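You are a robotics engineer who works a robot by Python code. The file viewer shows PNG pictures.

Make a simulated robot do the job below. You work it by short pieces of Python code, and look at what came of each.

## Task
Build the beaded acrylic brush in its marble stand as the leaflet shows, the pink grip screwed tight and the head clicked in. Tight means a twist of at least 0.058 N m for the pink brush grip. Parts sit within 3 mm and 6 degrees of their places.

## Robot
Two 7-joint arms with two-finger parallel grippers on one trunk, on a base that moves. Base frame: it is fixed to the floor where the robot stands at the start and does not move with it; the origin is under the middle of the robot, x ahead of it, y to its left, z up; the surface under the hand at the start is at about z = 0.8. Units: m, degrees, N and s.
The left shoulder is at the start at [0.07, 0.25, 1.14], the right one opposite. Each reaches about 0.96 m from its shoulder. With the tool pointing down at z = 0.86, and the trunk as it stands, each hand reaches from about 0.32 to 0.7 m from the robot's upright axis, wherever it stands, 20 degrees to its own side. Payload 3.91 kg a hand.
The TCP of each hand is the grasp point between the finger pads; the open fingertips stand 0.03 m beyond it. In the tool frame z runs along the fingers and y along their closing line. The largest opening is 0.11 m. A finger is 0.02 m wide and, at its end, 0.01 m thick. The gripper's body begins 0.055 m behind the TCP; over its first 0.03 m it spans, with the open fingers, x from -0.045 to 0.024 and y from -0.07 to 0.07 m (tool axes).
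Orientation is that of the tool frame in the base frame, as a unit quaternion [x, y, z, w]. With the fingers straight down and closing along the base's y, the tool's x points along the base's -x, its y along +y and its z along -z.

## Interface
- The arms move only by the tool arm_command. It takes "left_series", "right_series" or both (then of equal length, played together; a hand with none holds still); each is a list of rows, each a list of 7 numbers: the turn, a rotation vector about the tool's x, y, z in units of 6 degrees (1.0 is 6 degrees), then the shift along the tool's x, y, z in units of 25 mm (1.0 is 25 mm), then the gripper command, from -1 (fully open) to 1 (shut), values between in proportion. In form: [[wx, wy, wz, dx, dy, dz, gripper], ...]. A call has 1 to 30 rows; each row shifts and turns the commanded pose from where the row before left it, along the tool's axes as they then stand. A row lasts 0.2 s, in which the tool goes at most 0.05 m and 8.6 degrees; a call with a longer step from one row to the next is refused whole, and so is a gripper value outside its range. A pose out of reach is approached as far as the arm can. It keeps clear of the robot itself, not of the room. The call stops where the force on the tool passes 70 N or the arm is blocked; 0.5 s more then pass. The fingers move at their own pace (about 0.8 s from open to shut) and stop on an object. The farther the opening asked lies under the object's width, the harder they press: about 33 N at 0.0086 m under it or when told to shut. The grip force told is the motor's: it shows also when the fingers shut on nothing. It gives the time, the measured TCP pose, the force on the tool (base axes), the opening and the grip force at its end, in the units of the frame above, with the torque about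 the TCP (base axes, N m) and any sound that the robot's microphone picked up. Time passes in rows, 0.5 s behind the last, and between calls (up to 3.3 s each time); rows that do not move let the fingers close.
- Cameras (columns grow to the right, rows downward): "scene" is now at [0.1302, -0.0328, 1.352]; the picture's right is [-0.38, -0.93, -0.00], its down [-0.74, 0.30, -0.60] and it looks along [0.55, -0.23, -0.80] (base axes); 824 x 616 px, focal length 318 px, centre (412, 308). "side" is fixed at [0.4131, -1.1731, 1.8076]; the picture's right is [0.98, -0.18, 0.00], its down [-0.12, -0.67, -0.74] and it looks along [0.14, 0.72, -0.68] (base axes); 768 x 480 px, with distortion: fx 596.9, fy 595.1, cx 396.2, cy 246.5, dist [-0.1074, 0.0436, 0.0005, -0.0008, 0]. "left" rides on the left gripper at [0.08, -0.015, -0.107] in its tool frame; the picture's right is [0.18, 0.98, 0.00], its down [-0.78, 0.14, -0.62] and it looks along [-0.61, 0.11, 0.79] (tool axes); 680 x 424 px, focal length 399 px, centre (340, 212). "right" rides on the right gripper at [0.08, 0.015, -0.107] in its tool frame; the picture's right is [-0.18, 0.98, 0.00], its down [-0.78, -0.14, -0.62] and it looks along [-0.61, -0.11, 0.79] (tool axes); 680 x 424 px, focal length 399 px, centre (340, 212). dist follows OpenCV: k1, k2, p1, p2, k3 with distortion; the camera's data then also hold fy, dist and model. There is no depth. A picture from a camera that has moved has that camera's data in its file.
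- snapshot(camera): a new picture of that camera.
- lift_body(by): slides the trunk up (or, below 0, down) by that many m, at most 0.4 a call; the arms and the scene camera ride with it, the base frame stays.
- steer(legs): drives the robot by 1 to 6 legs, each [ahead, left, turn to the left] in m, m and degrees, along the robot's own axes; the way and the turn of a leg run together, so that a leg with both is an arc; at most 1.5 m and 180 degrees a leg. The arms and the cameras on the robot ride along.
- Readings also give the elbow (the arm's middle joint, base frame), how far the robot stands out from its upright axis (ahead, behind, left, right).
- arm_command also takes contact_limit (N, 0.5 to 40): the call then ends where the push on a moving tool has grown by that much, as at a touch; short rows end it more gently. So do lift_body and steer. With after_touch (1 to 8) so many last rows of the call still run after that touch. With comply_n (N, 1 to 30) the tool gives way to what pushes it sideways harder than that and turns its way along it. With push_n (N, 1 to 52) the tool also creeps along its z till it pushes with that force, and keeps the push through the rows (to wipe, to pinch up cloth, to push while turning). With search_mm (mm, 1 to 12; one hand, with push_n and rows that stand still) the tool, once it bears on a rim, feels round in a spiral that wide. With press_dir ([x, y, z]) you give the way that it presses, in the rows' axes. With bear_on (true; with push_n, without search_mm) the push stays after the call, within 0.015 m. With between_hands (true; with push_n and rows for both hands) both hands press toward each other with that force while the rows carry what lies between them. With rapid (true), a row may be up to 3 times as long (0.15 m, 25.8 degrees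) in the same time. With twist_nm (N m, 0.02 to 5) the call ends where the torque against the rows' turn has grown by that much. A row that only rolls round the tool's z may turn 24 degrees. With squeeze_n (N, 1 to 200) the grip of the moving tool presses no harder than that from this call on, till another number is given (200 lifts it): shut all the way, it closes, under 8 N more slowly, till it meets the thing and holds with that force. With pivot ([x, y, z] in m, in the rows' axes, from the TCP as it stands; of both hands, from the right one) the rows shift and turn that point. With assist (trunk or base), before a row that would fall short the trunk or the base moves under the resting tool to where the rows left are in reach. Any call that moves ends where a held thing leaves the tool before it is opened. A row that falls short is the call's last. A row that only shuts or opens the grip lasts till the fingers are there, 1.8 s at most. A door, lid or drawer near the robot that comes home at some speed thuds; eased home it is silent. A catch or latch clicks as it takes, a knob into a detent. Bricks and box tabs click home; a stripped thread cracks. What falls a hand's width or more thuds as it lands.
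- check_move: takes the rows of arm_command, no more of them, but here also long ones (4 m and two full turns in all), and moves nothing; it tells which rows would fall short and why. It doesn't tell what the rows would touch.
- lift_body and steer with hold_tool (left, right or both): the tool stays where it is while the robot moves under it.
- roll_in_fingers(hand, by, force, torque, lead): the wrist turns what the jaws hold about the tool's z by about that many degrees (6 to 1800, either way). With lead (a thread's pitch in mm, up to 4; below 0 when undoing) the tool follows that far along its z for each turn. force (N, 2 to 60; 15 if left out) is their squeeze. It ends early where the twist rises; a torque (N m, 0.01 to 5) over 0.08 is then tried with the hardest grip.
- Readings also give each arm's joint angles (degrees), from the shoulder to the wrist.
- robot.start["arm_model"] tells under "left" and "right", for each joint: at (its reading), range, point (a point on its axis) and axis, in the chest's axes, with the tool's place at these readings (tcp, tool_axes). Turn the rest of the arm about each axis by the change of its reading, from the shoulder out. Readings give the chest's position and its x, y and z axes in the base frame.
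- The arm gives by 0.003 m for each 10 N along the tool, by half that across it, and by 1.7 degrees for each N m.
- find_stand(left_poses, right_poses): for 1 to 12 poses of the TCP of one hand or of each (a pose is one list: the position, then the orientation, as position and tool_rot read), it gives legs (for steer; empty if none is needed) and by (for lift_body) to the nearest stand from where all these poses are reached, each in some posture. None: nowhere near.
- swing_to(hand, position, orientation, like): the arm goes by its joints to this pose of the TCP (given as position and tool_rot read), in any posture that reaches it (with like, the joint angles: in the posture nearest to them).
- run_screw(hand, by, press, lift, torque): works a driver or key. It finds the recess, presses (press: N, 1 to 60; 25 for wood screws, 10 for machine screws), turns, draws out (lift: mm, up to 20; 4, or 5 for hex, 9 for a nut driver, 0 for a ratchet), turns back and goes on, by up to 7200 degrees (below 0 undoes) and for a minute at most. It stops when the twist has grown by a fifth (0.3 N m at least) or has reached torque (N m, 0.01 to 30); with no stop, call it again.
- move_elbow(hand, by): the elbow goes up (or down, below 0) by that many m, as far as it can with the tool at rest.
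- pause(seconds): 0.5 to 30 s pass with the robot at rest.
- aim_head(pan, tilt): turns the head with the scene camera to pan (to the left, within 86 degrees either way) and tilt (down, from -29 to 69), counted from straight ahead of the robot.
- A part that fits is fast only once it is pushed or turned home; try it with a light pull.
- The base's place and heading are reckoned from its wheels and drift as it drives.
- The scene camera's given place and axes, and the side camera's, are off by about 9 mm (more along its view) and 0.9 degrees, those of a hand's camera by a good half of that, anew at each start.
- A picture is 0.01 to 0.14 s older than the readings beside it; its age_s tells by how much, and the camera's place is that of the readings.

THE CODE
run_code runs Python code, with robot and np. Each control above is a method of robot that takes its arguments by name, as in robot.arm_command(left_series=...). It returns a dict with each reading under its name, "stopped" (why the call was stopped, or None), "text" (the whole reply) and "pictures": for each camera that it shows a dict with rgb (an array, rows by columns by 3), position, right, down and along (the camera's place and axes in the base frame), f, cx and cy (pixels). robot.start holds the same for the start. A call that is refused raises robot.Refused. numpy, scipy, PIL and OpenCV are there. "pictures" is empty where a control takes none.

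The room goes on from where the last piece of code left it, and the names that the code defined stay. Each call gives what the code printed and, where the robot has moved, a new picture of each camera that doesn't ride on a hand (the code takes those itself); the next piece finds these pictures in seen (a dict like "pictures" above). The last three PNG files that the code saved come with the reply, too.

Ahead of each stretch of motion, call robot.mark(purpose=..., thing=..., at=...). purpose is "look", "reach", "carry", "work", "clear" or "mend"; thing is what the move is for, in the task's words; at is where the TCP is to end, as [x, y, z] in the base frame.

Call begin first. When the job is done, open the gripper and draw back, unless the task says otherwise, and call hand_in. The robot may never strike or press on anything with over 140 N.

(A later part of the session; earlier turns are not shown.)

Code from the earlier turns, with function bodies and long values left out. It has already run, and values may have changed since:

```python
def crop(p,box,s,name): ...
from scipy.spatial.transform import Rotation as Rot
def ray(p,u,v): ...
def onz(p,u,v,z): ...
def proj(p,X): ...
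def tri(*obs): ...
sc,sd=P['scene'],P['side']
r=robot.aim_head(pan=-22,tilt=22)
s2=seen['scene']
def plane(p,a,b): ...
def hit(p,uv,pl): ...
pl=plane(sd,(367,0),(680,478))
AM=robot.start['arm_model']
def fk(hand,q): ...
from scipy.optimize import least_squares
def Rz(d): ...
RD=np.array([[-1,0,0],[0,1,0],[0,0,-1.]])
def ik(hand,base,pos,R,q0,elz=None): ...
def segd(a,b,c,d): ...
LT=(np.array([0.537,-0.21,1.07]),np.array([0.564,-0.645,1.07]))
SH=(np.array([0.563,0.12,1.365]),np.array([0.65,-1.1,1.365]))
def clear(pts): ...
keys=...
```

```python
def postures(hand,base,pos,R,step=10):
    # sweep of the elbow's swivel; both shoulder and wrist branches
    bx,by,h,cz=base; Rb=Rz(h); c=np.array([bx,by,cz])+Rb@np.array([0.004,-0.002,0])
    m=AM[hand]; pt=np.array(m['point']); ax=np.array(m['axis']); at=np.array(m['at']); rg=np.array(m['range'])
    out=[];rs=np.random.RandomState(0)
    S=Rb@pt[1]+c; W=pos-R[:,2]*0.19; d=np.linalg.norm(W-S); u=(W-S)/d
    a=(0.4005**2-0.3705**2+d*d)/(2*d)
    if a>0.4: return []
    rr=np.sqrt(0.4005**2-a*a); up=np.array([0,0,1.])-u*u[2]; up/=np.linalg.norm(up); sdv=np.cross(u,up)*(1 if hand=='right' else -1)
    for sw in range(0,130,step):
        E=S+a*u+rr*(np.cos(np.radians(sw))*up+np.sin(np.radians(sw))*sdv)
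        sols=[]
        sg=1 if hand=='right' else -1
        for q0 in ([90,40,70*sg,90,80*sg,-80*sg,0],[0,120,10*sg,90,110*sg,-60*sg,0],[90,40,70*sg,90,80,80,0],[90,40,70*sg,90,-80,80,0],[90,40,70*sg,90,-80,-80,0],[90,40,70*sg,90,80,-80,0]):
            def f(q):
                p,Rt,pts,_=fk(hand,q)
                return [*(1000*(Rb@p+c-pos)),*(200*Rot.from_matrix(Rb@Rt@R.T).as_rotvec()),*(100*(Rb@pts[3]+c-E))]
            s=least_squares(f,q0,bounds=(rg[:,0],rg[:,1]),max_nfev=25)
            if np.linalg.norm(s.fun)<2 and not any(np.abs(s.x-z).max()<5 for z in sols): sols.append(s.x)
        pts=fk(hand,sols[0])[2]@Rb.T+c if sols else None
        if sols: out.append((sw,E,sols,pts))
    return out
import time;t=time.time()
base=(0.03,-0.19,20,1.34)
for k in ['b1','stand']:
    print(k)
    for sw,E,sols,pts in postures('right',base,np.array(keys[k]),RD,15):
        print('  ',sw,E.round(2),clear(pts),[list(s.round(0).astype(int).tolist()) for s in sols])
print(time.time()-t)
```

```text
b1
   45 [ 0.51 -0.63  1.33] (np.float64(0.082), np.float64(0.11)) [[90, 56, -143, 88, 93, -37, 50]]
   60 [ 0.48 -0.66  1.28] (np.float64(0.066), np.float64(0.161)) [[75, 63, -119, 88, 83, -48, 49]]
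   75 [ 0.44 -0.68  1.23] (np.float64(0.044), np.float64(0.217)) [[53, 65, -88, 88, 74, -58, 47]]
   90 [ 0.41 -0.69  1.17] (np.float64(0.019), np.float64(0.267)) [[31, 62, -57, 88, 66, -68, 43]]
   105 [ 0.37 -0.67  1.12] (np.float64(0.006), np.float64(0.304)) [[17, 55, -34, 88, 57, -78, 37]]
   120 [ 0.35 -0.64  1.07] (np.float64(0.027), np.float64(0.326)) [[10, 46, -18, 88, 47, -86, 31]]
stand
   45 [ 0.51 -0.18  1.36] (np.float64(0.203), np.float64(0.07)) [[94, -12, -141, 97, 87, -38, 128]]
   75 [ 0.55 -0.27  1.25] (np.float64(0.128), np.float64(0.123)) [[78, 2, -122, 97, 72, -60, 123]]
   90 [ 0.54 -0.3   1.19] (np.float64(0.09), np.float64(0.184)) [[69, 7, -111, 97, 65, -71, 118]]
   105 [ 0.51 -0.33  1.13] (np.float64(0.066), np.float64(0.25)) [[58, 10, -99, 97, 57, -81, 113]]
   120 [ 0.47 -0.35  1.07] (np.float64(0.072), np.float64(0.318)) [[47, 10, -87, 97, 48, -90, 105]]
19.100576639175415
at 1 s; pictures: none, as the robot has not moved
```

```python
def elbow(hand,base,pos,R,sw):
    bx,by,h,cz=base; Rb=Rz(h); c=np.array([bx,by,cz])+Rb@np.array([0.004,-0.002,0])
    S=Rb@np.array(AM[hand]['point'][1])+c; W=pos-R[:,2]*0.19; d=np.linalg.norm(W-S); u=(W-S)/d
    a=(0.4005**2-0.3705**2+d*d)/(2*d)
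    if a>0.4: return None
    rr=np.sqrt(0.4005**2-a*a); up=np.array([0,0,1.])-u*u[2]; up/=np.linalg.norm(up); sdv=np.cross(u,up)*(1 if hand=='right' else -1)
    return S,S+a*u+rr*(np.cos(np.radians(sw))*up+np.sin(np.radians(sw))*sdv),W,Rb,c
def ikE(hand,base,pos,R,sw,q0):
    S,E,W,Rb,c=elbow(hand,base,pos,R,sw)
    def f(q):
        p,Rt,pts,_=fk(hand,q)
        return [*(1000*(Rb@p+c-pos)),*(200*Rot.from_matrix(Rb@Rt@R.T).as_rotvec()),*(100*(Rb@pts[3]+c-E))]
    s=least_squares(f,q0,max_nfev=30); return s.x
for base in [(0.04,-0.19,20,1.46),(0.10,-0.22,20,1.48),(0.12,-0.24,30,1.48),(0.16,-0.26,10,1.48)]:
    print(base)
    for k in ['b1','b2','head','lane2','lane','corner','stand','standhi']:
        row=[]
        for sw in (45,60,75,90,105):
            e=elbow('right',base,np.array(keys[k]),RD,sw)
            if e is None: row.append('X');continue
            S,E,W,_,_=e
            row.append('%3d/%3d'%(1000*min(segd(E,W,*LT),segd(S,E,*LT)),1000*min(segd(E,W,*SH),segd(S,E,*SH))))
        q=ikE('right',base,np.array(keys[k]),RD,60,[70,50,-110,80,80,-50,50]) if e is not None else None
        print('  %8s'%k,row,q.round(0) if q is not None else '')
```

```text
(0.04, -0.19, 20, 1.46)
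        b1 [' 86/ 93', ' 73/136', ' 57/183', ' 39/227', ' 20/263'] [  54.   54. -107.   72.   80.  -41.   45.]
        b2 [' 82/119', ' 68/159', ' 53/199', ' 36/236', ' 20/266'] [ 47.  59. -97.  66.  86. -42.  30.]
      head ['128/101', '114/132', ' 98/165', ' 81/196', ' 64/223'] [  53.   54. -100.   52.   98.  -45.   17.]
     lane2 ['192/  7', '191/ 24', '185/ 66', '168/112', '143/153'] [  82.   48. -125.   85.   88.  -49.   59.]
      lane ['200/ 25', '198/  7', '193/ 26', '183/ 75', '160/128'] [  83.   24. -126.   75.   94.  -51.   71.]
    corner ['164/ 18', '162/ 13', '154/ 19', '141/ 73', '124/140'] [  85.   15. -131.   92.   82.  -48.  102.]
     stand ['218/ 86', '191/ 75', '161/ 98', '133/142', '118/194'] [  74.   -9. -140.   82.   75.  -42.  125.]
   standhi ['283/102', '264/ 68', '236/ 34', '203/ 66', '170/132'] [  88.   -5. -132.   99.   80.  -49.  129.]
(0.1, -0.22, 20, 1.48)
        b1 [' 99/ 40', ' 87/ 90', ' 70/147', ' 49/204', ' 28/250'] [  51.   54. -108.   80.   68.  -39.   60.]
        b2 [' 94/ 74', ' 80/124', ' 63/174', ' 43/221', ' 25/258'] [ 42.  60. -96.  76.  73. -39.  45.]
      head ['146/ 54', '130/ 97', '111/141', ' 89/183', ' 67/219'] [ 49.  58. -99.  66.  86. -42.  32.]
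     lane2 ['192/ 51', '192/ 20', '191/ 26', '179/ 85', '152/141'] [  81.   47. -127.   93.   79.  -47.   72.]
      lane ['200/ 69', '200/ 57', '198/ 11', '193/ 41', '176/ 97'] [  82.   21. -128.   80.   89.  -48.   83.]
    corner ['164/ 11', '163/ 24', '157/ 15', '145/ 40', '129/100'] [  84.    8. -133.   94.   78.  -47.  113.]
     stand ['220/ 73', '194/ 56', '164/ 77', '134/116', '111/158'] [  71.  -18. -144.   78.   76.  -41.  131.]
   standhi ['284/ 89', '267/ 52', '241/ 13', '207/ 39', '172/ 99'] [  86.  -14. -134.   96.   79.  -48.  136.]
(0.12, -0.24, 30, 1.48)
        b1 ['106/ 12', ' 93/ 68', ' 75/132', ' 52/195', ' 29/243'] [ 31.  65. -88.  88.  58. -40.  68.]
        b2 ['100/ 50', ' 85/108', ' 66/167', ' 44/219', ' 24/259'] [ 11.  68. -64.  84.  64. -40.  51.]
      head ['155/ 26', '138/ 77', '115/131', ' 90/180', ' 65/221'] [ 22.  69. -72.  76.  76. -41.  39.]
     lane2 ['192/ 84', '192/ 54', '192/  3', '184/ 68', '155/137'] [  78.   60. -126.  102.   70.  -47.   82.]
      lane ['200/106', '200/ 71', '200/ 28', '197/ 21', '187/ 75'] [  82.   32. -129.   91.   81.  -47.   95.]
    corner ['164/ 39', '164/ 58', '159/ 30', '148/ 19', '132/ 72'] [  84.   16. -134.  101.   72.  -47.  125.]
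     stand ['225/ 44', '199/ 27', '168/ 55', '133/ 88', '100/125'] [  71.  -13. -143.   82.   72.  -41.  142.]
   standhi ['286/ 71', '271/ 30', '245/ 12', '210/ 21', '170/ 73'] [  86.   -9. -134.  100.   76.  -48.  146.]
(0.16, -0.26, 10, 1.48)
        b1 ['107/  9', ' 98/ 55', ' 82/113', ' 60/174', ' 36/230'] [  62.   39. -123.   83.   64.  -40.   73.]
        b2 ['104/ 35', ' 91/ 88', ' 73/147', ' 51/204', ' 29/250'] [  56.   48. -115.   81.   67.  -39.   59.]
      head ['156/ 21', '141/ 68', '120/120', ' 96/171', ' 70/214'] [  60.   47. -114.   73.   79.  -41.   46.]
     lane2 ['192/ 74', '192/ 51', '192/  8', '187/ 58', '161/126'] [  83.   29. -130.   94.   78.  -47.   82.]
      lane ['200/ 74', '200/ 57', '199/ 15', '195/ 31', '184/ 81'] [  82.    2. -130.   76.   91.  -49.   86.]
    corner ['164/  8', '163/ 24', '157/ 16', '146/ 34', '131/ 87'] [  83.  -11. -133.   87.   84.  -48.  113.]
     stand ['213/ 97', '189/ 81', '163/ 93', '138/124', '118/160'] [  66.  -36. -149.   66.   87.  -42.  124.]
   standhi ['280/ 99', '264/ 61', '239/ 22', '208/ 42', '176/ 97'] [  84.  -32. -134.   85.   87.  -49.  130.]
at 1 s; pictures: none, as the robot has not moved
```

```python
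def nrm(v): return v/np.linalg.norm(v,axis=-1,keepdims=True)
def ang(ax,a,b):
    a=a-(a*ax).sum(-1,keepdims=True)*ax;b=b-(b*ax).sum(-1,keepdims=True)*ax
    return np.arctan2((np.cross(a,b)*ax).sum(-1),(a*b).sum(-1))
def rv(ax,th): return Rot.from_rotvec(ax[None]*th[:,None]).as_matrix()
def dec3(Rm,a1,a2,a3,sgn):
    v=Rm@a3; c=a1@a2; d1=v@a1; d2=a3@a2
    al=(d1-c*d2)/(1-c*c); be=(d2-c*d1)/(1-c*c); n=np.cross(a1,a2)
    g=sgn*np.sqrt(np.clip((1-al**2-be**2-2*al*be*c)/(n@n),0,None))
    z=al[:,None]*a1+be[:,None]*a2+g[:,None]*n
    t2=ang(a2,a3[None],z);t1=ang(a1,z,v)
    R3=np.swapaxes(rv(a1,t1)@rv(a2,t2),1,2)@Rm
    t3=ang(a3,a2[None],R3@a2)
    return np.degrees(np.stack([t1,t2,t3],1))
SW=np.arange(0,181,7.5)
def sweep(hand,base,pos,R,sw=SW):
    bx,by,h,cz=base; Rb=Rz(h); c=np.array([bx,by,cz])+Rb@np.array([0.004,-0.002,0])
    m=AM[hand];pt=np.array(m['point']);ax=nrm(np.array(m['axis']));at=np.array(m['at']);rg=np.array(m['range'])
    S=pt[1];W=Rb.T@(pos-R[:,2]*0.19-c);d=np.linalg.norm(W-S);u=(W-S)/d
    l1=np.linalg.norm(pt[3]-pt[1]);l2=np.linalg.norm(pt[5]-pt[3])
    a=(l1*l1-l2*l2+d*d)/(2*d)
    if abs(a)>=l1: return None
    rr=np.sqrt(l1*l1-a*a);up=nrm(np.array([0,0,1.])-u*u[2]);sv=np.cross(u,up)*(1 if hand=='right' else -1)
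    s=np.radians(sw)[:,None];E=S+a*u+rr*(np.cos(s)*up+np.sin(s)*sv)
    def fr(a,b):
        a=nrm(a);n=nrm(np.cross(a,b));return np.stack([a,n,np.cross(a,n)],-1)
    Ru=fr(E-S,W-E)@fr(pt[3]-pt[1],pt[5]-pt[3]).T
    fl=lambda a,b:np.degrees(np.arccos((nrm(a)*nrm(b)).sum(-1)))
    d4=fl(E-S,W-E)-fl(pt[3]-pt[1],pt[5]-pt[3])
    Rw=np.swapaxes(Ru@rv(ax[3],np.radians(d4)),1,2)@(Rb.T@R@np.array(m['tool_axes']))
    best=np.full(len(sw),-999.);Q=np.zeros((len(sw),7))
    for s1 in(1,-1):
        A=dec3(Ru,ax[0],ax[1],ax[2],s1)
        for s2 in(1,-1):
            B=dec3(Rw,ax[4],ax[5],ax[6],s2)
            q=at+np.c_[A,d4,B];q=(q+180)%360-180
            if not (np.sign(q[len(sw)//2,5])==np.sign(at[5])): continue
            mg=np.minimum(q-rg[:,0],rg[:,1]-q)[:,:6].min(1)
            k=mg>best;best[k]=mg[k];Q[k]=q[k]
    return Rb@S+c,E@Rb.T+c,Rb@W+c,Q,best
TT=np.linspace(0,1,13)[None,:,None]
def dline(X,c,d):
    v=d-c;s=np.clip((X-c)@v/(v@v),0,1)[...,None];return np.linalg.norm(X-c-s*v,axis=-1)
Rt=Rz(3.7)
def dleaf(X):
    o=np.array([0.387,-0.215,0.8]);e1=Rt@np.array([0,-1.,0]);e2=Rt@nrm(np.array([0.15,0,0.27]))
    D=X-o;a=np.clip(D@e1,0,0.435)[...,None];b=np.clip(D@e2,0,0.309)[...,None]
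    return np.linalg.norm(D-a*e1-b*e2,axis=-1)
def dbox(X,lo,hi):
    D=(X-np.array([0.563,0.12,0]))@Rt
    return np.linalg.norm(D-np.clip(D,lo,hi),axis=-1)
def dshelf(X): return np.minimum.reduce([dbox(X,[0,-1.6,1.365],[0.3,0,1.39]),dbox(X,[0.03,-1.6,1.365],[0.3,-0.5,1.7]),dbox(X,[0.245,-2,0],[0.5,2,2]),dbox(X,[0.12,-0.16,1.22],[0.3,-0.08,1.39])])
def margins(S,E,W):
    U=S+TT*(E[:,None]-S);F=W+TT*(E[:,None]-W);rf=0.043+0.02*TT[...,0]
    a=np.minimum((dleaf(U)-0.063).min(1),(dleaf(F)-rf).min(1));b=np.minimum((dshelf(U)-0.063).min(1),(dshelf(F)-rf).min(1))
    return a,b
keys=dict(b1=(0.67,-0.47,0.84),b2=(0.68,-0.55,0.84),head=(0.744,-0.569,0.86),lane2=(0.71,-0.40,0.95),lane=(0.69,-0.15,0.96),corner=(0.55,-0.08,0.96),stand=(0.39,0.01,0.87),standhi=(0.39,0.01,1.0))
def score(hand,base,R=RD,show=False):
    out=[]
    for k,v in keys.items():
        s=sweep(hand,base,np.array(v),R)
        if s is None: return None
        S,E,W,Q,mg=s;a,b=margins(S,E,W);ok=(mg>5)&(a>0.015)&(b>0.015)
        out.append(ok)
        if show:
            i=np.where(ok)[0]
            print('  %8s'%k,''.join('j' if mg[j]<=5 else 'L' if a[j]<=.015 else 'S' if b[j]<=.015 else '.' for j in range(len(SW))), (Q[i[len(i)//2]].round(0),E[i[len(i)//2]].round(2)) if len(i) else '')
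    return np.array(out)
import itertools
t=time.time()
for hand,grid in (('right',itertools.product([0,.07,.14,.2],[-.1,-.2,-.3],[-20,0,20,40],[1.2,1.28,1.36,1.44])),('left',itertools.product([0.06,.13,.2],[-.2,-.28,-.36,-.44],[-40,-20,0,20],[1.2,1.28,1.36,1.44]))):
    res=[]
    for base in grid:
        if np.hypot(base[0]-0.27,base[1]-0.075)<0.31: continue
        o=score(hand,base)
        if o is not None: res.append((o.sum(1).min(),o.all(0).sum(),base))
    res.sort(reverse=True)
    print(hand,time.time()-t)
    for x in res[:4]: print(x);score(hand,x[2],show=True)
```

```text
33.,   1.]), array([ 0.47, -0.54,  1.33]))
      head jj............LLLLLLLLLLL (array([ -0.,  69., -38.,  42., 105., -49.,  -6.]), array([ 0.46, -0.52,  1.29]))
     lane2 jjjjjjjS...........LLLLLL (array([-24.,  60.,  11.,  84.,  63., -74.,  29.]), array([ 0.39, -0.55,  1.25]))
      lane jjjjjjjSSSS.......LLLLLLL (array([ 15.,  57., -32.,  92.,  57., -80.,  58.]), array([ 0.49, -0.45,  1.23]))
    corner jjjjjjjSSSSS............j (array([  0.,  35., -15., 110.,  34., -99.,  64.]), array([ 0.38, -0.41,  1.11]))
     stand jjjjjjjjSS............... (array([ 14.,  35., -59., 107.,  30., -84.,  97.]), array([ 0.43, -0.35,  1.12]))
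   standhi jjjjjjjjSSSSS.......jjjjj (array([ 27.,  42., -63., 124.,  43., -95., 108.]), array([ 0.49, -0.35,  1.17]))
(np.int64(4), np.int64(0), (0, -0.3, 20, 1.44))
        b1 jjjjjj....LLLLLLLLLLLLLLL (array([  65.,   42., -117.,   67.,   87.,  -43.,   52.]), array([ 0.5 , -0.65,  1.3 ]))
        b2 jjjjj....LLLLLLLLLLLLLLLL (array([  66.,   47., -121.,   65.,   95.,  -39.,   41.]), array([ 0.49, -0.69,  1.32]))
      head jjjjj.........LLLLLLLLLLL (array([  58.,   45., -100.,   51.,   93.,  -51.,   27.]), array([ 0.48, -0.68,  1.28]))
     lane2 jjjjjjSSSS.........LLLLLL (array([ 47.,  40., -65.,  73.,  61., -77.,  49.]), array([ 0.46, -0.66,  1.23]))
      lane jjjjjjSSSS............... (array([ 52.,   9., -59.,  52.,  47., -83.,  55.]), array([ 0.47, -0.44,  1.21]))
    corner jjjjjjSSSS............... (array([ 47.,   6., -67.,  70.,  45., -88.,  75.]), array([ 0.44, -0.43,  1.18]))
     stand jjjjjjjjj...............j (array([ 46.,  -8., -89.,  60.,  48., -75.,  93.]), array([ 0.39, -0.34,  1.17]))
   standhi jjjjjjj.................j (array([ 58.,  -4., -90.,  78.,  58., -86., 102.]), array([ 0.45, -0.35,  1.23]))
(np.int64(3), np.int64(0), (0.2, -0.3, 20, 1.44))
        b1 jjjjjjSSSS...LLLLLLLLLLLL (array([ 34.,  56., -86., 101.,  46., -57.,  77.]), array([ 0.59, -0.76,  1.24]))
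        b2 jjjjjjSSS...LLLLLLLLLLLLL (array([ 25.,  63., -76., 100.,  49., -53.,  67.]), array([ 0.55, -0.81,  1.26]))
      head jjjjjjSSSS.....LLLLLLLLLL (array([ 13.,  59., -49.,  94.,  53., -63.,  50.]), array([ 0.52, -0.81,  1.23]))
     lane2 jjjjjjjSSSSSS....LLLLLLLL (array([ 23.,  47., -53., 109.,  46., -85.,  69.]), array([ 0.56, -0.74,  1.19]))
      lane jjjjjjjSSSSSSSS...LLLLLLL (array([ 45.,  18., -75.,  90.,  48., -88.,  86.]), array([ 0.65, -0.52,  1.17]))
    corner jjjjjjSSSSSSSSS...LLLLLLL (array([ 47.,   7., -88.,  94.,  48., -89., 106.]), array([ 0.64, -0.44,  1.17]))
     stand jjjjjjjjjjjjjj..LLLL..... (array([ 21., -14., -80.,  72.,  18., -89.,  99.]), array([ 0.44, -0.36,  1.08]))
   standhi jjjjjjjjjjjjjS....LLL..jj (array([ 45., -13., -94.,  89.,  46., -96., 121.]), array([ 0.57, -0.31,  1.17]))
(np.int64(3), np.int64(0), (0.14, -0.3, 40, 1.44))
        b1 jjjjjSSSS...LLLLLLLLLLLLL (array([-14.,  65., -35., 102.,  47., -53.,  71.]), array([ 0.56, -0.74,  1.26]))
        b2 jjjjSSSS...LLLLLLLLLLLLLL (array([-32.,  66., -17.,  98.,  53., -48.,  59.]), array([ 0.53, -0.77,  1.29]))
      head jjjjSSSSS.....LLLLLLLLLLL (array([-31.,  59.,  -2.,  92.,  58., -58.,  43.]), array([ 0.51, -0.77,  1.26]))
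     lane2 jjjjjjjSSSSS.....LLLLLLLL (array([-14.,  56., -12., 111.,  49., -81.,  64.]), array([ 0.54, -0.72,  1.21]))
      lane jjjjjjjSSSSSSSS...LLLLLLL (array([ 30.,  38., -51.,  98.,  47., -89.,  84.]), array([ 0.64, -0.52,  1.17]))
    corner jjjjjjjSSSSSSSS...LLLLLL. (array([ 32.,  27., -64., 104.,  41., -94., 102.]), array([ 0.62, -0.44,  1.14]))
     stand jjjjjjjjSSSS...LLLLLLL... (array([ 14.,  -1., -56.,  85.,  11., -94.,  96.]), array([ 0.42, -0.36,  1.06]))
   standhi jjjjjjSSSSSSSSS...LLLjjjj (array([ 49.,   9., -87., 101.,  50., -93., 129.]), array([ 0.61, -0.29,  1.18]))
left 7.055469036102295
(np.int64(6), np.int64(3), (0.06, -0.44, -20, 1.28))
        b1 jjjjjjj......LLLLLLLLLjjj (array([  79.,   33., -112.,   90., -100.,   62.,  -99.]), array([ 0.6 , -0.15,  1.21]))
        b2 jjjjjjS......LLLLLLLLLjjj (array([  79.,   22., -112.,   79.,  -96.,   63., -100.]), array([ 0.6 , -0.23,  1.2 ]))
      head jjjjjj........LLLLLLLLjjj (array([  80.,   17., -110.,   65.,  -89.,   65., -111.]), array([ 0.6 , -0.26,  1.21]))
     lane2 jjjjjjjSSS......LLjjjjjjj (array([  67.,   46.,  -79.,   96., -106.,   86., -111.]), array([ 0.56, -0.06,  1.17]))
      lane jjjSSSSS..........jjjjjjj (array([  30.,   72.,  -38.,  105., -107.,   87., -135.]), array([0.42, 0.1 , 1.17]))
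    corner jj...............jjjjjjjj (array([  39.,  100.,  -68.,  125., -100.,   62., -131.]), array([0.32, 0.15, 1.32]))
     stand j............j.....jjjjjj (array([  92.,  127., -134.,  129., -121.,   60., -149.]), array([0.11, 0.16, 1.26]))
   standhi j.............j.jjjjjjjjj (array([  62.,  131.,  -98.,  138., -100.,   57., -151.]), array([0.11, 0.14, 1.39]))
(np.int64(5), np.int64(2), (0.13, -0.36, -20, 1.44))
        b1 jjjjjjjSSSS.....LLLLLjjjj (array([  52.,   19.,  -95.,   71., -121.,   64.,  -99.]), array([ 0.6 , -0.15,  1.2 ]))
        b2 jjjjjjjSSS......LLLLLjjjj (array([  55.,    7.,  -98.,   56., -115.,   63., -102.]), array([ 0.6 , -0.24,  1.21]))
      head jjjjjjjSSS..........Ljjjj (array([  52.,    0.,  -80.,   40., -122.,   68., -117.]), array([ 0.58, -0.27,  1.2 ]))
     lane2 jjjjjjjSSSSSSS.....LLjjjj (array([  40.,   29.,  -62.,   88., -132.,   87., -111.]), array([ 0.56, -0.06,  1.17]))
      lane jjjjjjjSSSSS.........jjjj (array([   5.,   47.,  -21.,  105., -135.,   90., -135.]), array([0.42, 0.1 , 1.16]))
    corner jjjjjjjS............jjjjj (array([ -29.,   53.,   -3.,  123., -138.,   82., -132.]), array([0.3 , 0.18, 1.22]))
     stand jjjjj.............jjjjjjj (array([ -58.,   33.,   11.,  119., -150.,   63., -152.]), array([0.1 , 0.15, 1.24]))
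   standhi jjj..jjjjjjjjj......jjjjj (array([ -51.,    6.,   38.,  138., -148.,   94., -179.]), array([0.02, 0.  , 1.18]))
(np.int64(5), np.int64(2), (0.06, -0.28, -40, 1.44))
        b1 jjjjjjSSSSS.....LLLLLjjjj (array([  47.,   32.,  -82.,   68., -120.,   63., -100.]), array([ 0.6 , -0.15,  1.2 ]))
        b2 jjjjjjSSSS......LLLLLjjjj (array([  53.,   20.,  -86.,   51., -114.,   62., -104.]), array([ 0.58, -0.24,  1.21]))
      head jjjjjjSS.............jjjj (array([  55.,   13.,  -76.,   33., -114.,   64., -119.]), array([ 0.57, -0.29,  1.22]))
     lane2 jjjjjjjSSSSSSS.....LLjjjj (array([  31.,   39.,  -44.,   86., -132.,   87., -111.]), array([ 0.56, -0.06,  1.17]))
      lane jjjjjjjSSSSS.........jjjj (array([ -13.,   46.,    4.,  104., -135.,   90., -133.]), array([0.43, 0.11, 1.16]))
    corner jjjjjSSjS............jjjj (array([ -41.,   37.,   19.,  123., -140.,   87., -134.]), array([0.29, 0.18, 1.19]))
     stand jjjjjjjjjjjj.....jjjjjjjj (array([ -54.,    2.,   30.,  120., -154.,   72., -166.]), array([0.05, 0.08, 1.19]))
   standhi jjjjjjjjjjjjjj.....jjjjjj (array([ -52.,   -7.,   46.,  139., -149.,   94., -174.]), array([0.02, 0.04, 1.18]))
(np.int64(5), np.int64(1), (0.13, -0.44, 0, 1.36))
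        b1 jjjjjjjS.....LLLLLLLLjjjj (array([  73.,    5., -119.,   74., -100.,   57., -103.]), array([ 0.58, -0.17,  1.23]))
        b2 jjjjjjj......LLLLLLLLjjjj (array([  72.,   -7., -119.,   61.,  -94.,   58., -106.]), array([ 0.57, -0.26,  1.23]))
      head jjjjjjj........LLLLLLjjjj (array([  68.,  -12., -111.,   43.,  -93.,   64., -121.]), array([ 0.56, -0.29,  1.21]))
     lane2 jjjjjjSSSSS......LLLLLjjj (array([  62.,   20.,  -84.,   85., -116.,   85., -115.]), array([ 0.54, -0.07,  1.18]))
      lane jjjjjjjSSS..........jjjjj (array([  41.,   46.,  -54.,   98., -122.,   92., -138.]), array([0.4 , 0.08, 1.15]))
    corner jjjjjjjj...........jjjjjj (array([  23.,   66.,  -48.,  120., -120.,   83., -134.]), array([0.28, 0.17, 1.21]))
     stand jjjjjjj.............jjjjj (array([ -41.,   51.,    8.,  122., -136.,   76., -159.]), array([0.05, 0.12, 1.16]))
   standhi j..........j.....jjjjjjjj (array([  43.,  102.,  -86.,  136., -117.,   56., -136.]), array([0.16, 0.21, 1.4 ]))
at 1 s; pictures: none, as the robot has not moved
```

```python
def Rside(az,tilt):
    # hand stands at azimuth az from the thing, points at it, tilted down; camera on top
    a=np.radians(az);t=np.radians(tilt);h=-np.array([np.cos(a),np.sin(a),0])
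    z=h*np.cos(t)+np.array([0,0,-np.sin(t)]);x=h*np.sin(t)+np.array([0,0,np.cos(t)])
    return np.stack([x,np.cross(z,x),z],1)
def uaz(az): return np.array([np.cos(np.radians(az)),np.sin(np.radians(az)),0])
RL=Rz(86.5)@RD
res=[]
for base in itertools.product([0.0,0.04,0.08,.12],[-.36,-.40,-.44,-.48],[-30,-20,-10,0,10],[1.14,1.18,1.22,1.26,1.30]):
    o=score('left',base,RL)
    if o is not None: res.append((int(o.all(0).sum()),int(o.sum(1).min()),base))
res.sort(reverse=True)
print(res[:24])
def showR(base):
    for nm,az,tl,dist,z in [('hold',206.5,28,0.035,0.832),('wait',206.5,0,0.13,0.92),('hold',266.5,28,0.035,0.832),('wait',250,0,0.13,0.92),('wait',230,0,0.13,0.92)]:
        s=sweep('right',base,np.array([0.39,0.01,z])+dist*uaz(az),Rside(az,tl))
        if s is None: print('  R',nm,az,'X');continue
        S,E,W,Q,mg=s;a,b=margins(S,E,W);ok=(mg>5)&(a>.015);i=np.where(ok)[0]
        print('  R',nm,az,''.join('j' if mg[j]<=5 else 'L' if a[j]<=.015 else '.' for j in range(len(SW))),(Q[i[len(i)//2]].round(0),E[i[len(i)//2]].round(2)) if len(i) else '')
for x in res[:2]: print(x);score('left',x[2],RL,show=True);showR(x[2])
```

```text
[(4, 4, (0.04, -0.48, -10, 1.14)), (3, 6, (0.12, -0.48, -10, 1.26)), (3, 5, (0.12, -0.48, 0, 1.22)), (3, 5, (0.08, -0.48, 0, 1.22)), (3, 5, (0.08, -0.48, 0, 1.18)), (3, 5, (0.08, -0.48, -10, 1.22)), (3, 5, (0.04, -0.44, -20, 1.22)), (3, 5, (0.04, -0.48, -10, 1.22)), (3, 5, (0.0, -0.44, -20, 1.22)), (3, 4, (0.08, -0.44, 0, 1.18)), (3, 4, (0.04, -0.44, -10, 1.18)), (3, 4, (0.04, -0.44, -10, 1.14)), (3, 4, (0.04, -0.48, -10, 1.18)), (3, 4, (0.04, -0.48, -20, 1.18)), (3, 4, (0.0, -0.4, -20, 1.18)), (3, 4, (0.0, -0.44, -20, 1.18)), (3, 3, (0.0, -0.48, -20, 1.18)), (2, 5, (0.12, -0.48, 0, 1.18)), (2, 5, (0.12, -0.48, 0, 1.14)), (2, 5, (0.08, -0.44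, 0, 1.26)), (2, 5, (0.08, -0.44, 0, 1.22)), (2, 5, (0.08, -0.48, -10, 1.26)), (2, 5, (0.08, -0.48, -10, 1.18)), (2, 5, (0.08, -0.48, -10, 1.14))]
(4, 4, (0.04, -0.48, -10, 1.14))
        b1 jjjjjj....LLLLLLLLjjjjjjj (array([ 102.,   23., -125.,   90.,  -77.,   61.,  -24.]), array([ 0.54, -0.17,  1.21]))
        b2 jjjjj.....LLLLLLLLLjjjjjj (array([ 103.,   10., -129.,   79.,  -67.,   58.,  -25.]), array([ 0.54, -0.26,  1.22]))
      head jjjjj.....LLLLLLLLLLjjjjj (array([ 101.,    5., -128.,   62.,  -61.,   64.,  -37.]), array([ 0.54, -0.3 ,  1.2 ]))
     lane2 jjjjjj.......LLLjjjjjjjjj (array([ 108.,   33., -117.,   89.,  -74.,   74.,  -34.]), array([ 0.51, -0.1 ,  1.24]))
      lane jjjjj...........jjjjjjjjj (array([ 115.,   63., -123.,   96.,  -79.,   79.,  -55.]), array([0.39, 0.06, 1.22]))
    corner jjjj...........jjjjjjjjjj (array([-10., 110.,  -2., 118., -78.,  71., -56.]), array([0.26, 0.12, 1.27]))
     stand ................jjjjjjjjj (array([ 46., 117., -76., 131., -93.,  58., -67.]), array([0.1 , 0.13, 1.26]))
   standhi jjjjjj.........jjjjjjjjjj (array([ 58., 124., -63., 132., -77.,  79., -73.]), array([0.04, 0.12, 1.26]))
  R hold 206.5 jjjjjjjjjjjjjjjjjjjjjjjjj 
  R wait 206.5 jjjjjjjjjjjjjjjjjjjjjjjjj 
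  R hold 266.5 jjjjjjjjjjjjjjjjjjjjjjjjj 
  R wait 250 jjjjjjjjjjjjjjjj.......jj (array([  33.,  -16.,  -91.,   96.,  -20.,  -29., -128.]), array([ 0.29, -0.65,  0.82]))
  R wait 230 jjjjjjjjjjjjjjjjjjjjjjjjj 
(3, 6, (0.12, -0.48, -10, 1.26))
        b1 jjjjjjS......LLLLLLLLjjjj (array([  82.,   27., -115.,   97., -102.,   63.,  -10.]), array([ 0.62, -0.15,  1.2 ]))
        b2 jjjjjjS......LLLLLLLLLjjj (array([  82.,   16., -114.,   87.,  -97.,   64.,   -9.]), array([ 0.63, -0.22,  1.2 ]))
      head jjjjjjS......LLLLLLLLLjjj (array([  82.,   12., -112.,   74.,  -91.,   66.,  -20.]), array([ 0.63, -0.25,  1.2 ]))
     lane2 jjjjjjjSSS......LLjjjjjjj (array([  71.,   41.,  -83.,  102., -105.,   88.,  -23.]), array([ 0.57, -0.06,  1.16]))
      lane jjjjSSSS.........jjjjjjjj (array([  62.,   72.,  -74.,  109., -101.,   83.,  -47.]), array([0.42, 0.1 , 1.2 ]))
    corner jj...............jjjjjjjj (array([ 10., 100., -37., 128., -99.,  63., -48.]), array([0.31, 0.14, 1.32]))
     stand j.................jjjjjjj (array([  89.,  122., -129.,  130., -118.,   60.,  -68.]), array([0.1 , 0.13, 1.25]))
   standhi ................jjjjjjjjj (array([ 57., 129., -90., 139., -96.,  58., -72.]), array([0.09, 0.11, 1.39]))
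  R hold 206.5 jjjjjjjjjjjjjjjjjjjjjjjjj 
  R wait 206.5 jjjjjjjjjjjjjjjjjjjjjjjjj 
  R hold 266.5 jjjjjjjjjjjjjjjjjjjjjjjjj 
  R wait 250 jjjjjjjjjjjjjjjjj........ (array([  17.,  -12.,  -97.,   89.,  -51.,  -21., -112.]), array([ 0.27, -0.66,  0.89]))
  R wait 230 jjjjjjjjjjjjjjjjjjjjjjj.. (array([  -2.,  -17.,  -96.,   82.,  -78.,  -37., -105.]), array([ 0.16, -0.6 ,  0.88]))
at 1 s; pictures: none, as the robot has not moved
```

```python
def Ry(d): return Rot.from_euler('y',d,degrees=True).as_matrix()
def score2(hand,base,K,show=False):
    A=[]
    for k,(v,R) in K.items():
        s=sweep(hand,base,np.array(v),R)
        if s is None: return None
        S,E,W,Q,mg=s;a,b=margins(S,E,W);m=np.where(mg>5,np.minimum(a,b),-1);A.append(m)
        if show:
            i=np.where(m>.015)[0]
            print('  %8s'%k,''.join('j' if mg[j]<=5 else 'L' if a[j]<=.015 else 'S' if b[j]<=.015 else '.' for j in range(len(SW))), (Q[i[len(i)//2]].round(0),E[i[len(i)//2]].round(2)) if len(i) else '',m.max().round(3))
    return np.array(A)
for tilt in (0,15):
    RB=Ry(tilt)@RD
    K=dict(b1=((0.67+.03*np.sin(np.radians(tilt)),-0.47,0.84),RB),b2=((0.68+.03*np.sin(np.radians(tilt)),-0.55,0.84),RB),head=((0.744,-0.569,0.87),RD),lane2=((0.71,-0.40,0.93),RD),lane=((0.68,-0.17,0.93),RD),corner=((0.55,-0.08,0.94),RD),stand=((0.39,0.01,0.87),RD),standhi=((0.39,0.01,1.0),RD))
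    res=[]
    for base in itertools.product([-.08,-0.04,0.0,0.04,0.08,.12],[-.1,-.18,-.26,-.34],[0,15,30,45],[1.2,1.26,1.32,1.38,1.44]):
        if np.hypot(base[0]-0.27,base[1]-0.075)<0.31: continue
        o=score2('right',base,K)
        if o is not None: res.append((round(float(o.min(0).max()),3),int((o>.015).sum(1).min()),base))
    res.sort(reverse=True);print(tilt,res[:8])
    for x in res[:2]: print(x);score2('right',x[2],K,show=True)
```

```text
0 [(0.017, 3, (0.12, -0.34, 30, 1.2)), (0.017, 3, (-0.08, -0.34, 30, 1.44)), (0.016, 2, (-0.08, -0.34, 30, 1.38)), (0.014, 3, (-0.04, -0.34, 30, 1.38)), (0.014, 1, (0.0, -0.26, 15, 1.32)), (0.013, 4, (-0.04, -0.34, 30, 1.44)), (0.013, 1, (-0.04, -0.34, 30, 1.32)), (0.012, 3, (-0.08, -0.26, 30, 1.44))]
(0.017, 3, (0.12, -0.34, 30, 1.2))
        b1 jjjjSSS.j..LLLLLLLjjjjjjj (array([ 103.,   73., -135.,  123.,   74.,  -60.,   82.]), array([ 0.61, -0.78,  1.22])) 0.039
        b2 jjSSSSS....LLLLLLLjjjjjjj (array([-51.,  96.,  19., 121.,  75., -60.,  69.]), array([ 0.55, -0.84,  1.22])) 0.034
      head jjSSSSSS.........jjjjjjjj (array([ -3.,  79., -11., 112.,  75., -81.,  54.]), array([ 0.52, -0.85,  1.12])) 0.066
     lane2 jjjjjSSSS.....LLjjjjjjjjj (array([  90.,   68., -103.,  118.,   84.,  -78.,   81.]), array([ 0.63, -0.75,  1.2 ])) 0.076
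      lane jjjjjjSSS....LLLLjjjjjjjj (array([  89.,   34., -101.,  101.,   87.,  -79.,   97.]), array([ 0.71, -0.53,  1.19])) 0.072
    corner jjjjSSSSS.....LLLjjjjjjjj (array([  90.,   17., -101.,  103.,   88.,  -79.,  116.]), array([ 0.69, -0.42,  1.2 ])) 0.06
     stand jjjjjjj....LLLLLLLjjjjjjj (array([  94.,  -10., -115.,   94.,   93.,  -64.,  132.]), array([ 0.6 , -0.25,  1.22])) 0.052
   standhi jjjjjSSSSS....LLjjjjjjjjj (array([ 89.,  -5., -91.,  97.,  89., -89., 132.]), array([ 0.62, -0.28,  1.2 ])) 0.071
(0.017, 3, (-0.08, -0.34, 30, 1.44))
        b1 jjjjj...LLLLLLLLLLLLLLLLL (array([  69.,   42., -129.,   56.,  111.,  -38.,   39.]), array([ 0.48, -0.6 ,  1.32])) 0.028
        b2 jjjjj...LLLLLLLLLLLLLLLLL (array([  65.,   49., -124.,   53.,  113.,  -39.,   29.]), array([ 0.46, -0.65,  1.31])) 0.027
      head jjjj...........LLLLLLLLLL (array([ 55.,  46., -94.,  36., 100., -54.,  17.]), array([ 0.45, -0.64,  1.28])) 0.066
     lane2 jjjjjj..............LLLLL (array([ 51.,  42., -68.,  57.,  69., -70.,  43.]), array([ 0.45, -0.62,  1.25])) 0.081
      lane jjjjjj................... (array([ 58.,  14., -67.,  35.,  61., -73.,  49.]), array([ 0.44, -0.42,  1.24])) 0.077
    corner jjjjjj................... (array([ 55.,  12., -74.,  56.,  58., -77.,  72.]), array([ 0.42, -0.42,  1.22])) 0.07
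     stand jjjjjjj.................. (array([ 48.,  -3., -80.,  51.,  50., -73.,  86.]), array([ 0.35, -0.34,  1.18])) 0.164
   standhi jjjjjj................... (array([ 59.,   4., -82.,  70.,  59., -84.,  96.]), array([ 0.41, -0.36,  1.24])) 0.197
15 [(0.031, 5, (-0.08, -0.34, 30, 1.38)), (0.029, 5, (0.12, -0.34, 45, 1.2)), (0.029, 4, (0.12, -0.34, 30, 1.2)), (0.028, 3, (-0.08, -0.34, 30, 1.32)), (0.027, 7, (-0.04, -0.34, 30, 1.44)), (0.027, 6, (0.0, -0.26, 15, 1.44)), (0.027, 6, (-0.08, -0.34, 30, 1.44)), (0.027, 4, (0.12, -0.34, 45, 1.26))]
(0.031, 5, (-0.08, -0.34, 30, 1.38))
        b1 jjjjj.....LLLLLLLLLLLLLLL (array([  70.,   42., -121.,   49.,  120.,  -61.,   27.]), array([ 0.48, -0.6 ,  1.27])) 0.046
        b2 jjjjj.....LLLLLLLLLLLLLLL (array([  67.,   48., -117.,   45.,  119.,  -62.,   19.]), array([ 0.47, -0.64,  1.26])) 0.042
      head jjjjj........LLLLLLLLLLLL (array([ 62.,  54., -98.,  50.,  98., -56.,  25.]), array([ 0.45, -0.68,  1.26])) 0.065
     lane2 jjjjjj...........LLLLLLLL (array([ 66.,  48., -90.,  66.,  83., -67.,  49.]), array([ 0.47, -0.64,  1.27])) 0.079
      lane jjjjjj.............LLLLLL (array([ 69.,  21., -90.,  47.,  81., -71.,  58.]), array([ 0.48, -0.45,  1.24])) 0.077
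    corner jjjjjj................... (array([ 58.,  16., -73.,  64.,  60., -83.,  76.]), array([ 0.44, -0.43,  1.18])) 0.064
     stand jjjjjjj.................. (array([ 51.,   1., -78.,  61.,  51., -80.,  90.]), array([ 0.37, -0.35,  1.13])) 0.152
   standhi jjjjj.................jjj (array([ 71.,   6., -93.,  76.,  73., -81., 102.]), array([ 0.44, -0.35,  1.25])) 0.148
(0.029, 5, (0.12, -0.34, 45, 1.2))
        b1 jSSSSSS.....LLLLjjjjjjjjj (array([ 62.,  97., -95., 120.,  91., -66.,  65.]), array([ 0.61, -0.77,  1.21])) 0.06
        b2 jSSSSSS.......LLjjjjjjjjj (array([  97.,  110., -124.,  117.,   87.,  -75.,   52.]), array([ 0.53, -0.82,  1.18])) 0.062
      head jSSSSSS........LLjjjjjjjj (array([ 101.,  115., -120.,  118.,   76.,  -75.,   51.]), array([ 0.5 , -0.83,  1.16])) 0.066
     lane2 jjjSSSSSS.....LLjjjjjjjjj (array([  90.,   93., -104.,  127.,   81.,  -79.,   80.]), array([ 0.63, -0.75,  1.2 ])) 0.07
      lane jjjjjjjSS.....LLLjjjjjjjj (array([  90.,   56., -102.,  114.,   85.,  -78.,  103.]), array([ 0.74, -0.53,  1.2 ])) 0.045
    corner jjjjjjSSS.....LLjjjjjjjjj (array([  91.,   37., -102.,  116.,   85.,  -79.,  125.]), array([ 0.74, -0.39,  1.2 ])) 0.042
     stand jjjjSSSS.....LLLLLjjjjjjj (array([  90.,    8., -112.,  105.,   84.,  -69.,  143.]), array([ 0.65, -0.21,  1.2 ])) 0.07
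   standhi jj...SSSSS....LLjjjjjjjjj (array([ 101.,   11., -102.,  109.,   97.,  -77.,  142.]), array([ 0.66, -0.23,  1.27])) 0.09
at 1 s; pictures: none, as the robot has not moved
```

```python
from scipy.spatial.transform import Slerp
def basefr(base):
    Rb=Rz(base[2]);return Rb,np.array([base[0],base[1],base[3]])+Rb@np.array([0.004,-0.002,0])
def track(hand,base,q,poses,step=0.025):
    Rb,c=basefr(base);q=np.array(q,float);log=[];rg=np.array(AM[hand]['range'])
    for pos,R in poses:
        p0,R0,_,_=fk(hand,q);p0=Rb@p0+c;R0=Rb@R0;pos=np.array(pos)
        n=int(max(np.linalg.norm(pos-p0)/step,np.linalg.norm(Rot.from_matrix(R@R0.T).as_rotvec())/0.1))+1
        sl=Slerp([0,1],Rot.from_matrix([R0,R]));mA=mB=9
        for s in np.linspace(0,1,n+1)[1:]:
            pt=Rb.T@(p0+s*(pos-p0)-c);Rg=Rb.T@sl(s).as_matrix()
            for it in range(3):
                p,Rr,pts,axs=fk(hand,q);e=np.r_[pt-p,Rot.from_matrix(Rg@Rr.T).as_rotvec()]
                J=np.r_[np.cross(axs,p-pts).T,axs.T]
                q=np.clip(q+np.degrees(J.T@np.linalg.solve(J@J.T+1e-5*np.eye(6),e)),rg[:,0]+2,rg[:,1]-2)
            w=fk(hand,q)[2]@Rb.T+c;a,b=margins(w[1],w[3][None],w[5]);mA=min(mA,a[0]);mB=min(mB,b[0])
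        log.append((q.copy(),w[3],mA,mB,np.linalg.norm(e[:3]),swivel(hand,w)))
    return log
def swivel(hand,w):
    S,E,W=w[1],w[3],w[5];u=nrm(W-S);up=nrm(np.array([0,0,1.])-u*u[2]);sv=np.cross(u,up)*(1 if hand=='right' else -1)
    return np.degrees(np.arctan2((E-S)@sv,(E-S)@up))
def trip(hand,base,R,RB,sws):
    route=[('stand',(0.39,0.01,0.99),R),('corner',(0.55,-0.08,0.94),R),('lane',(0.68,-0.17,0.93),R),('lane2',(0.71,-0.40,0.93),RB),('b1',(0.675,-0.47,0.84),RB),('up',(0.69,-0.47,0.9),RB),('b2',(0.685,-0.55,0.84),RB),('head',(0.744,-0.569,0.89),R),('lane2',(0.71,-0.40,0.93),R),('lane',(0.68,-0.17,0.93),R),('corner',(0.55,-0.08,0.94),R),('stand',(0.39,0.01,0.99),R),('low',(0.39,0.01,0.87),R)]
    for sw in sws:
        s=sweep(hand,base,np.array(route[0][1]),R,np.array([sw]*1,float))
        log=track(hand,base,s[3][0],[(a,b) for _,a,b in route])
        print(hand,base,sw,' '.join('%s:%d(%d,%d)%s'%(n[0],l[5],l[2]*1000,l[3]*1000,'!' if l[4]>.002 else '') for n,l in zip(route,log)))
trip('right',(-0.04,-0.34,30,1.44),RD,Ry(15)@RD,(55,70,85))
trip('right',(0,-0.26,15,1.44),RD,Ry(15)@RD,(55,70,85))
trip('right',(0.12,-0.34,30,1.2),RD,Ry(15)@RD,(55,70,85))
trip('left',(0.08,-0.48,-10,1.24),RL,RL,(40,55,70,85))
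trip('left',(0.06,-0.42,-20,1.3),RL,RL,(40,55,70,85))
```

```text
right (-0.04, -0.34, 30, 1.44) 55 stand:55(207,71) corner:54(82,23) lane:54(71,9) lane2:54(103,-2) b1:48(52,12) up:51(68,20) b2:45(51,27) head:46(62,31) lane2:50(96,-9) lane:56(98,-11) corner:55(70,10) stand:56(93,26) low:59(139,72)
right (-0.04, -0.34, 30, 1.44) 70 stand:70(185,56) corner:66(75,27) lane:65(65,21) lane2:63(99,13) b1:57(46,29) up:59(61,37) b2:53(45,44) head:54(56,46) lane2:61(89,11) lane:67(94,7) corner:69(64,24) stand:72(84,29) low:74(122,63)
right (-0.04, -0.34, 30, 1.44) 85 stand:85(161,64) corner:80(64,46) lane:77(59,42) lane2:73(92,36) b1:66(37,47) up:68(52,58) b2:62(37,64) head:63(47,65) lane2:71(81,36) lane:79(87,33) corner:82(58,46) stand:87(73,51) low:88(108,80)
right (0, -0.26, 15, 1.44) 55 stand:55(209,64) corner:54(83,21) lane:55(72,11) lane2:55(102,7) b1:51(43,29) up:52(60,38) b2:49(40,47) head:49(52,52) lane2:51(88,5) lane:56(98,0) corner:55(71,12) stand:55(95,24) low:58(140,63)
right (0, -0.26, 15, 1.44) 70 stand:70(186,48) corner:66(76,26) lane:66(66,23) lane2:64(98,23) b1:59(37,44) up:61(52,54) b2:57(34,63) head:57(46,65) lane2:61(81,24) lane:67(93,18) corner:68(65,25) stand:71(86,27) low:73(120,53)
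right (0, -0.26, 15, 1.44) 85 stand:85(160,58) corner:80(65,46) lane:77(59,45) lane2:73(90,39) b1:69(29,47) up:70(44,64) b2:66(27,66) head:66(38,65) lane2:71(73,49) lane:79(86,43) corner:81(58,48) stand:86(74,49) low:87(104,72)
right (0.12, -0.34, 30, 1.2) 55 stand:55(162,-41) corner:55(77,-43) lane:56(74,-22) lane2:64(116,-8) b1:60(76,29) up:66(82,47) b2:66(59,55)! head:76(60,65) lane2:66(70,22) lane:61(111,5) corner:60(71,-1) stand:60(79,-23) low:59(75,-10)
right (0.12, -0.34, 30, 1.2) 70 stand:70(124,18) corner:69(65,20) lane:69(65,41) lane2:74(93,39) b1:69(57,47) up:74(64,64) b2:70(52,66) head:77(56,65) lane2:75(66,68) lane:72(92,58) corner:73(61,56) stand:73(66,33) low:73(35,46)
right (0.12, -0.34, 30, 1.2) 85 stand:85(77,88) corner:83(50,87) lane:82(53,79) lane2:82(61,39) b1:75(45,47) up:79(50,64) b2:73(49,66) head:78(53,65) lane2:83(62,68) lane:85(55,81) corner:86(48,80) stand:88(46,91) low:88(-9,114)
left (0.08, -0.48, -10, 1.24) 40 stand:39(239,209) corner:77(96,132) lane:113(72,103) lane2:128(-26,88) b1:130(-40,96) up:131(-41,113) b2:133(-56,115) head:133(-54,65) lane2:129(-50,68) lane:114(-22,90) corner:77(75,111) stand:35(108,143) low:33(207,212)
left (0.08, -0.48, -10, 1.24) 55 stand:55(239,214) corner:78(96,132) lane:99(80,100) lane2:112(-3,88) b1:114(-31,96) up:114(-34,113) b2:117(-48,115) head:117(-48,65) lane2:112(-48,68) lane:99(0,90) corner:78(80,102) stand:52(108,143) low:45(207,230)
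left (0.08, -0.48, -10, 1.24) 70 stand:70(239,214) corner:79(96,132) lane:88(80,89) lane2:95(38,88) b1:96(-17,96) up:97(-9,113) b2:99(-27,115) head:99(-20,65) lane2:96(2,68) lane:88(42,89) corner:79(80,93) stand:69(108,143) low:56(207,232)
left (0.08, -0.48, -10, 1.24) 85 stand:85(239,214) corner:79(96,132) lane:77(80,77) lane2:78(78,77) b1:78(31,81) up:79(42,94) b2:80(32,103) head:81(40,65) lane2:79(63,68) lane:77(77,78) corner:79(80,85) stand:85(108,143) low:72(207,232)
left (0.06, -0.42, -20, 1.3) 40 stand:40(239,199) corner:68(96,131) lane:88(80,75) lane2:106(35,80) b1:108(-26,96) up:109(-19,113) b2:112(-44,115) head:112(-35,65) lane2:106(-7,68) lane:89(40,75) corner:67(80,81) stand:38(108,134) low:32(207,200)
left (0.06, -0.42, -20, 1.3) 55 stand:55(239,214) corner:70(96,132) lane:80(80,64) lane2:90(78,64) b1:91(21,68) up:92(31,87) b2:94(17,100) head:95(25,65) lane2:90(51,64) lane:80(78,65) corner:70(80,73) stand:54(108,143) low:42(207,226)
left (0.06, -0.42, -20, 1.3) 70 stand:70(239,214) corner:72(96,132) lane:72(80,56) lane2:75(98,29) b1:75(52,43) up:76(62,54) b2:77(49,62) head:78(60,65) lane2:75(93,36) lane:72(98,30) corner:72(80,65) stand:70(108,143) low:57(207,232)
left (0.06, -0.42, -20, 1.3) 85 stand:85(239,214) corner:76(96,132) lane:61(80,15) lane2:59(106,-33) b1:58(62,-16) up:59(71,-3) b2:61(60,6) head:63(72,37) lane2:60(111,-23) lane:62(106,-31) corner:76(80,31) stand:87(108,143) low:79(207,232)
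at 1 s; pictures: none, as the robot has not moved
```

```python
def margins(S,E,W):
    U=S+TT*(E[:,None]-S);F=W+TT*(E[:,None]-W);rf=0.036+0.018*TT[...,0]
    a=np.minimum((dleaf(U)-0.058).min(1),(dleaf(F)-rf).min(1));b=np.minimum((dshelf(U)-0.058).min(1),(dshelf(F)-rf).min(1))
    return a,b
route=[('corner',(0.55,-0.08,0.94),RD),('lane',(0.68,-0.17,0.93),RD),('lane2',(0.70,-0.44,0.92),RD),('b1',(0.67,-0.47,0.84),RD),('b2',(0.68,-0.55,0.84),RD),('head',(0.744,-0.569,0.92),RD)]
res=[];t=time.time()
for base in itertools.product([-0.04,0.0,0.04,0.08],[-.2,-.27,-.34],[10,20,30],[1.40,1.48]):
    for sw in (70,85):
        s=sweep('right',base,np.array((0.39,0.01,0.99)),RD,np.array([sw],float))
        if s is None or s[4][0]<5: continue
        log=track('right',base,s[3][0],[(a,b) for _,a,b in route],step=0.06)
        if max(l[4] for l in log)>0.002: continue
        res.append((round(min(min(l[2],l[3]) for l in log),3),base,sw,' '.join('%d(%d,%d)'%(l[5],l[2]*1000,l[3]*1000) for l in log),log[3][0].round(0),log[5][0][3].round(0)))
res.sort(key=lambda x:-x[0])
for x in res[:12]: print(x)
print(time.time()-t)
```

```text
(np.float64(0.031), (-0.04, -0.34, 30, 1.48), 85, '80(77,56) 77(68,51) 65(97,35) 60(31,61) 56(31,83) 61(71,48)', array([  55.,   45., -107.,   58.,   89.,  -42.,   47.]), np.float64(54.0))
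(np.float64(0.031), (0.0, -0.34, 20, 1.48), 85, '81(76,66) 79(67,59) 67(98,32) 64(31,57) 60(31,81) 64(71,46)', array([  59.,   35., -112.,   58.,   86.,  -43.,   51.]), np.float64(56.0))
(np.float64(0.029), (-0.04, -0.27, 30, 1.48), 85, '77(80,30) 74(71,29) 62(97,29) 56(31,62) 52(30,89) 58(70,51)', array([  53.,   51., -107.,   58.,   93.,  -39.,   40.]), np.float64(51.0))
(np.float64(0.028), (0.0, -0.27, 20, 1.48), 85, '78(78,34) 75(70,31) 64(98,27) 60(31,62) 57(30,88) 61(70,51)', array([  58.,   41., -112.,   60.,   88.,  -41.,   45.]), np.float64(54.0))
(np.float64(0.028), (0.04, -0.27, 10, 1.48), 85, '79(77,42) 77(69,37) 66(97,28) 63(30,62) 60(29,89) 63(69,51)', array([  61.,   31., -117.,   60.,   86.,  -42.,   47.]), np.float64(55.0))
(np.float64(0.027), (-0.04, -0.34, 30, 1.4), 85, '80(67,54) 78(64,50) 69(91,42) 63(27,73) 59(26,92) 65(64,68)', array([  63.,   53., -109.,   73.,   85.,  -47.,   54.]), np.float64(66.0))
(np.float64(0.026), (-0.04, -0.27, 30, 1.4), 85, '79(69,35) 75(66,35) 66(90,37) 59(26,81) 55(25,100) 61(63,71)', array([  62.,   60., -110.,   73.,   88.,  -45.,   47.]), np.float64(64.0))
(np.float64(0.026), (0.0, -0.34, 20, 1.4), 85, '81(66,60) 79(63,55) 70(92,41) 66(27,69) 63(26,91) 67(64,66)', array([  67.,   42., -112.,   73.,   82.,  -49.,   57.]), np.float64(68.0))
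(np.float64(0.024), (-0.04, -0.2, 30, 1.4), 85, '77(72,25) 73(68,28) 63(88,37) 54(25,86) 50(24,107) 58(62,72)', array([  61.,   65., -110.,   72.,   93.,  -42.,   38.]), np.float64(59.0))
(np.float64(0.024), (-0.04, -0.34, 20, 1.4), 70, '68(75,79) 69(65,76) 61(92,54) 58(25,78) 55(24,100) 60(62,70)', array([  72.,   37., -122.,   64.,   96.,  -45.,   49.]), np.float64(57.0))
(np.float64(0.024), (0.0, -0.27, 20, 1.4), 85, '79(68,38) 76(65,37) 68(90,36) 63(25,79) 59(23,100) 65(62,71)', array([  66.,   49., -113.,   74.,   84.,  -47.,   51.]), np.float64(67.0))
(np.float64(0.023), (-0.04, -0.27, 20, 1.48), 70, '67(85,62) 67(73,57) 58(95,44) 55(25,76) 53(23,109) 57(63,66)', array([  60.,   36., -117.,   49.,  102.,  -41.,   34.]), np.float64(39.0))
13.485766172409058
at 1 s; pictures: none, as the robot has not moved
```

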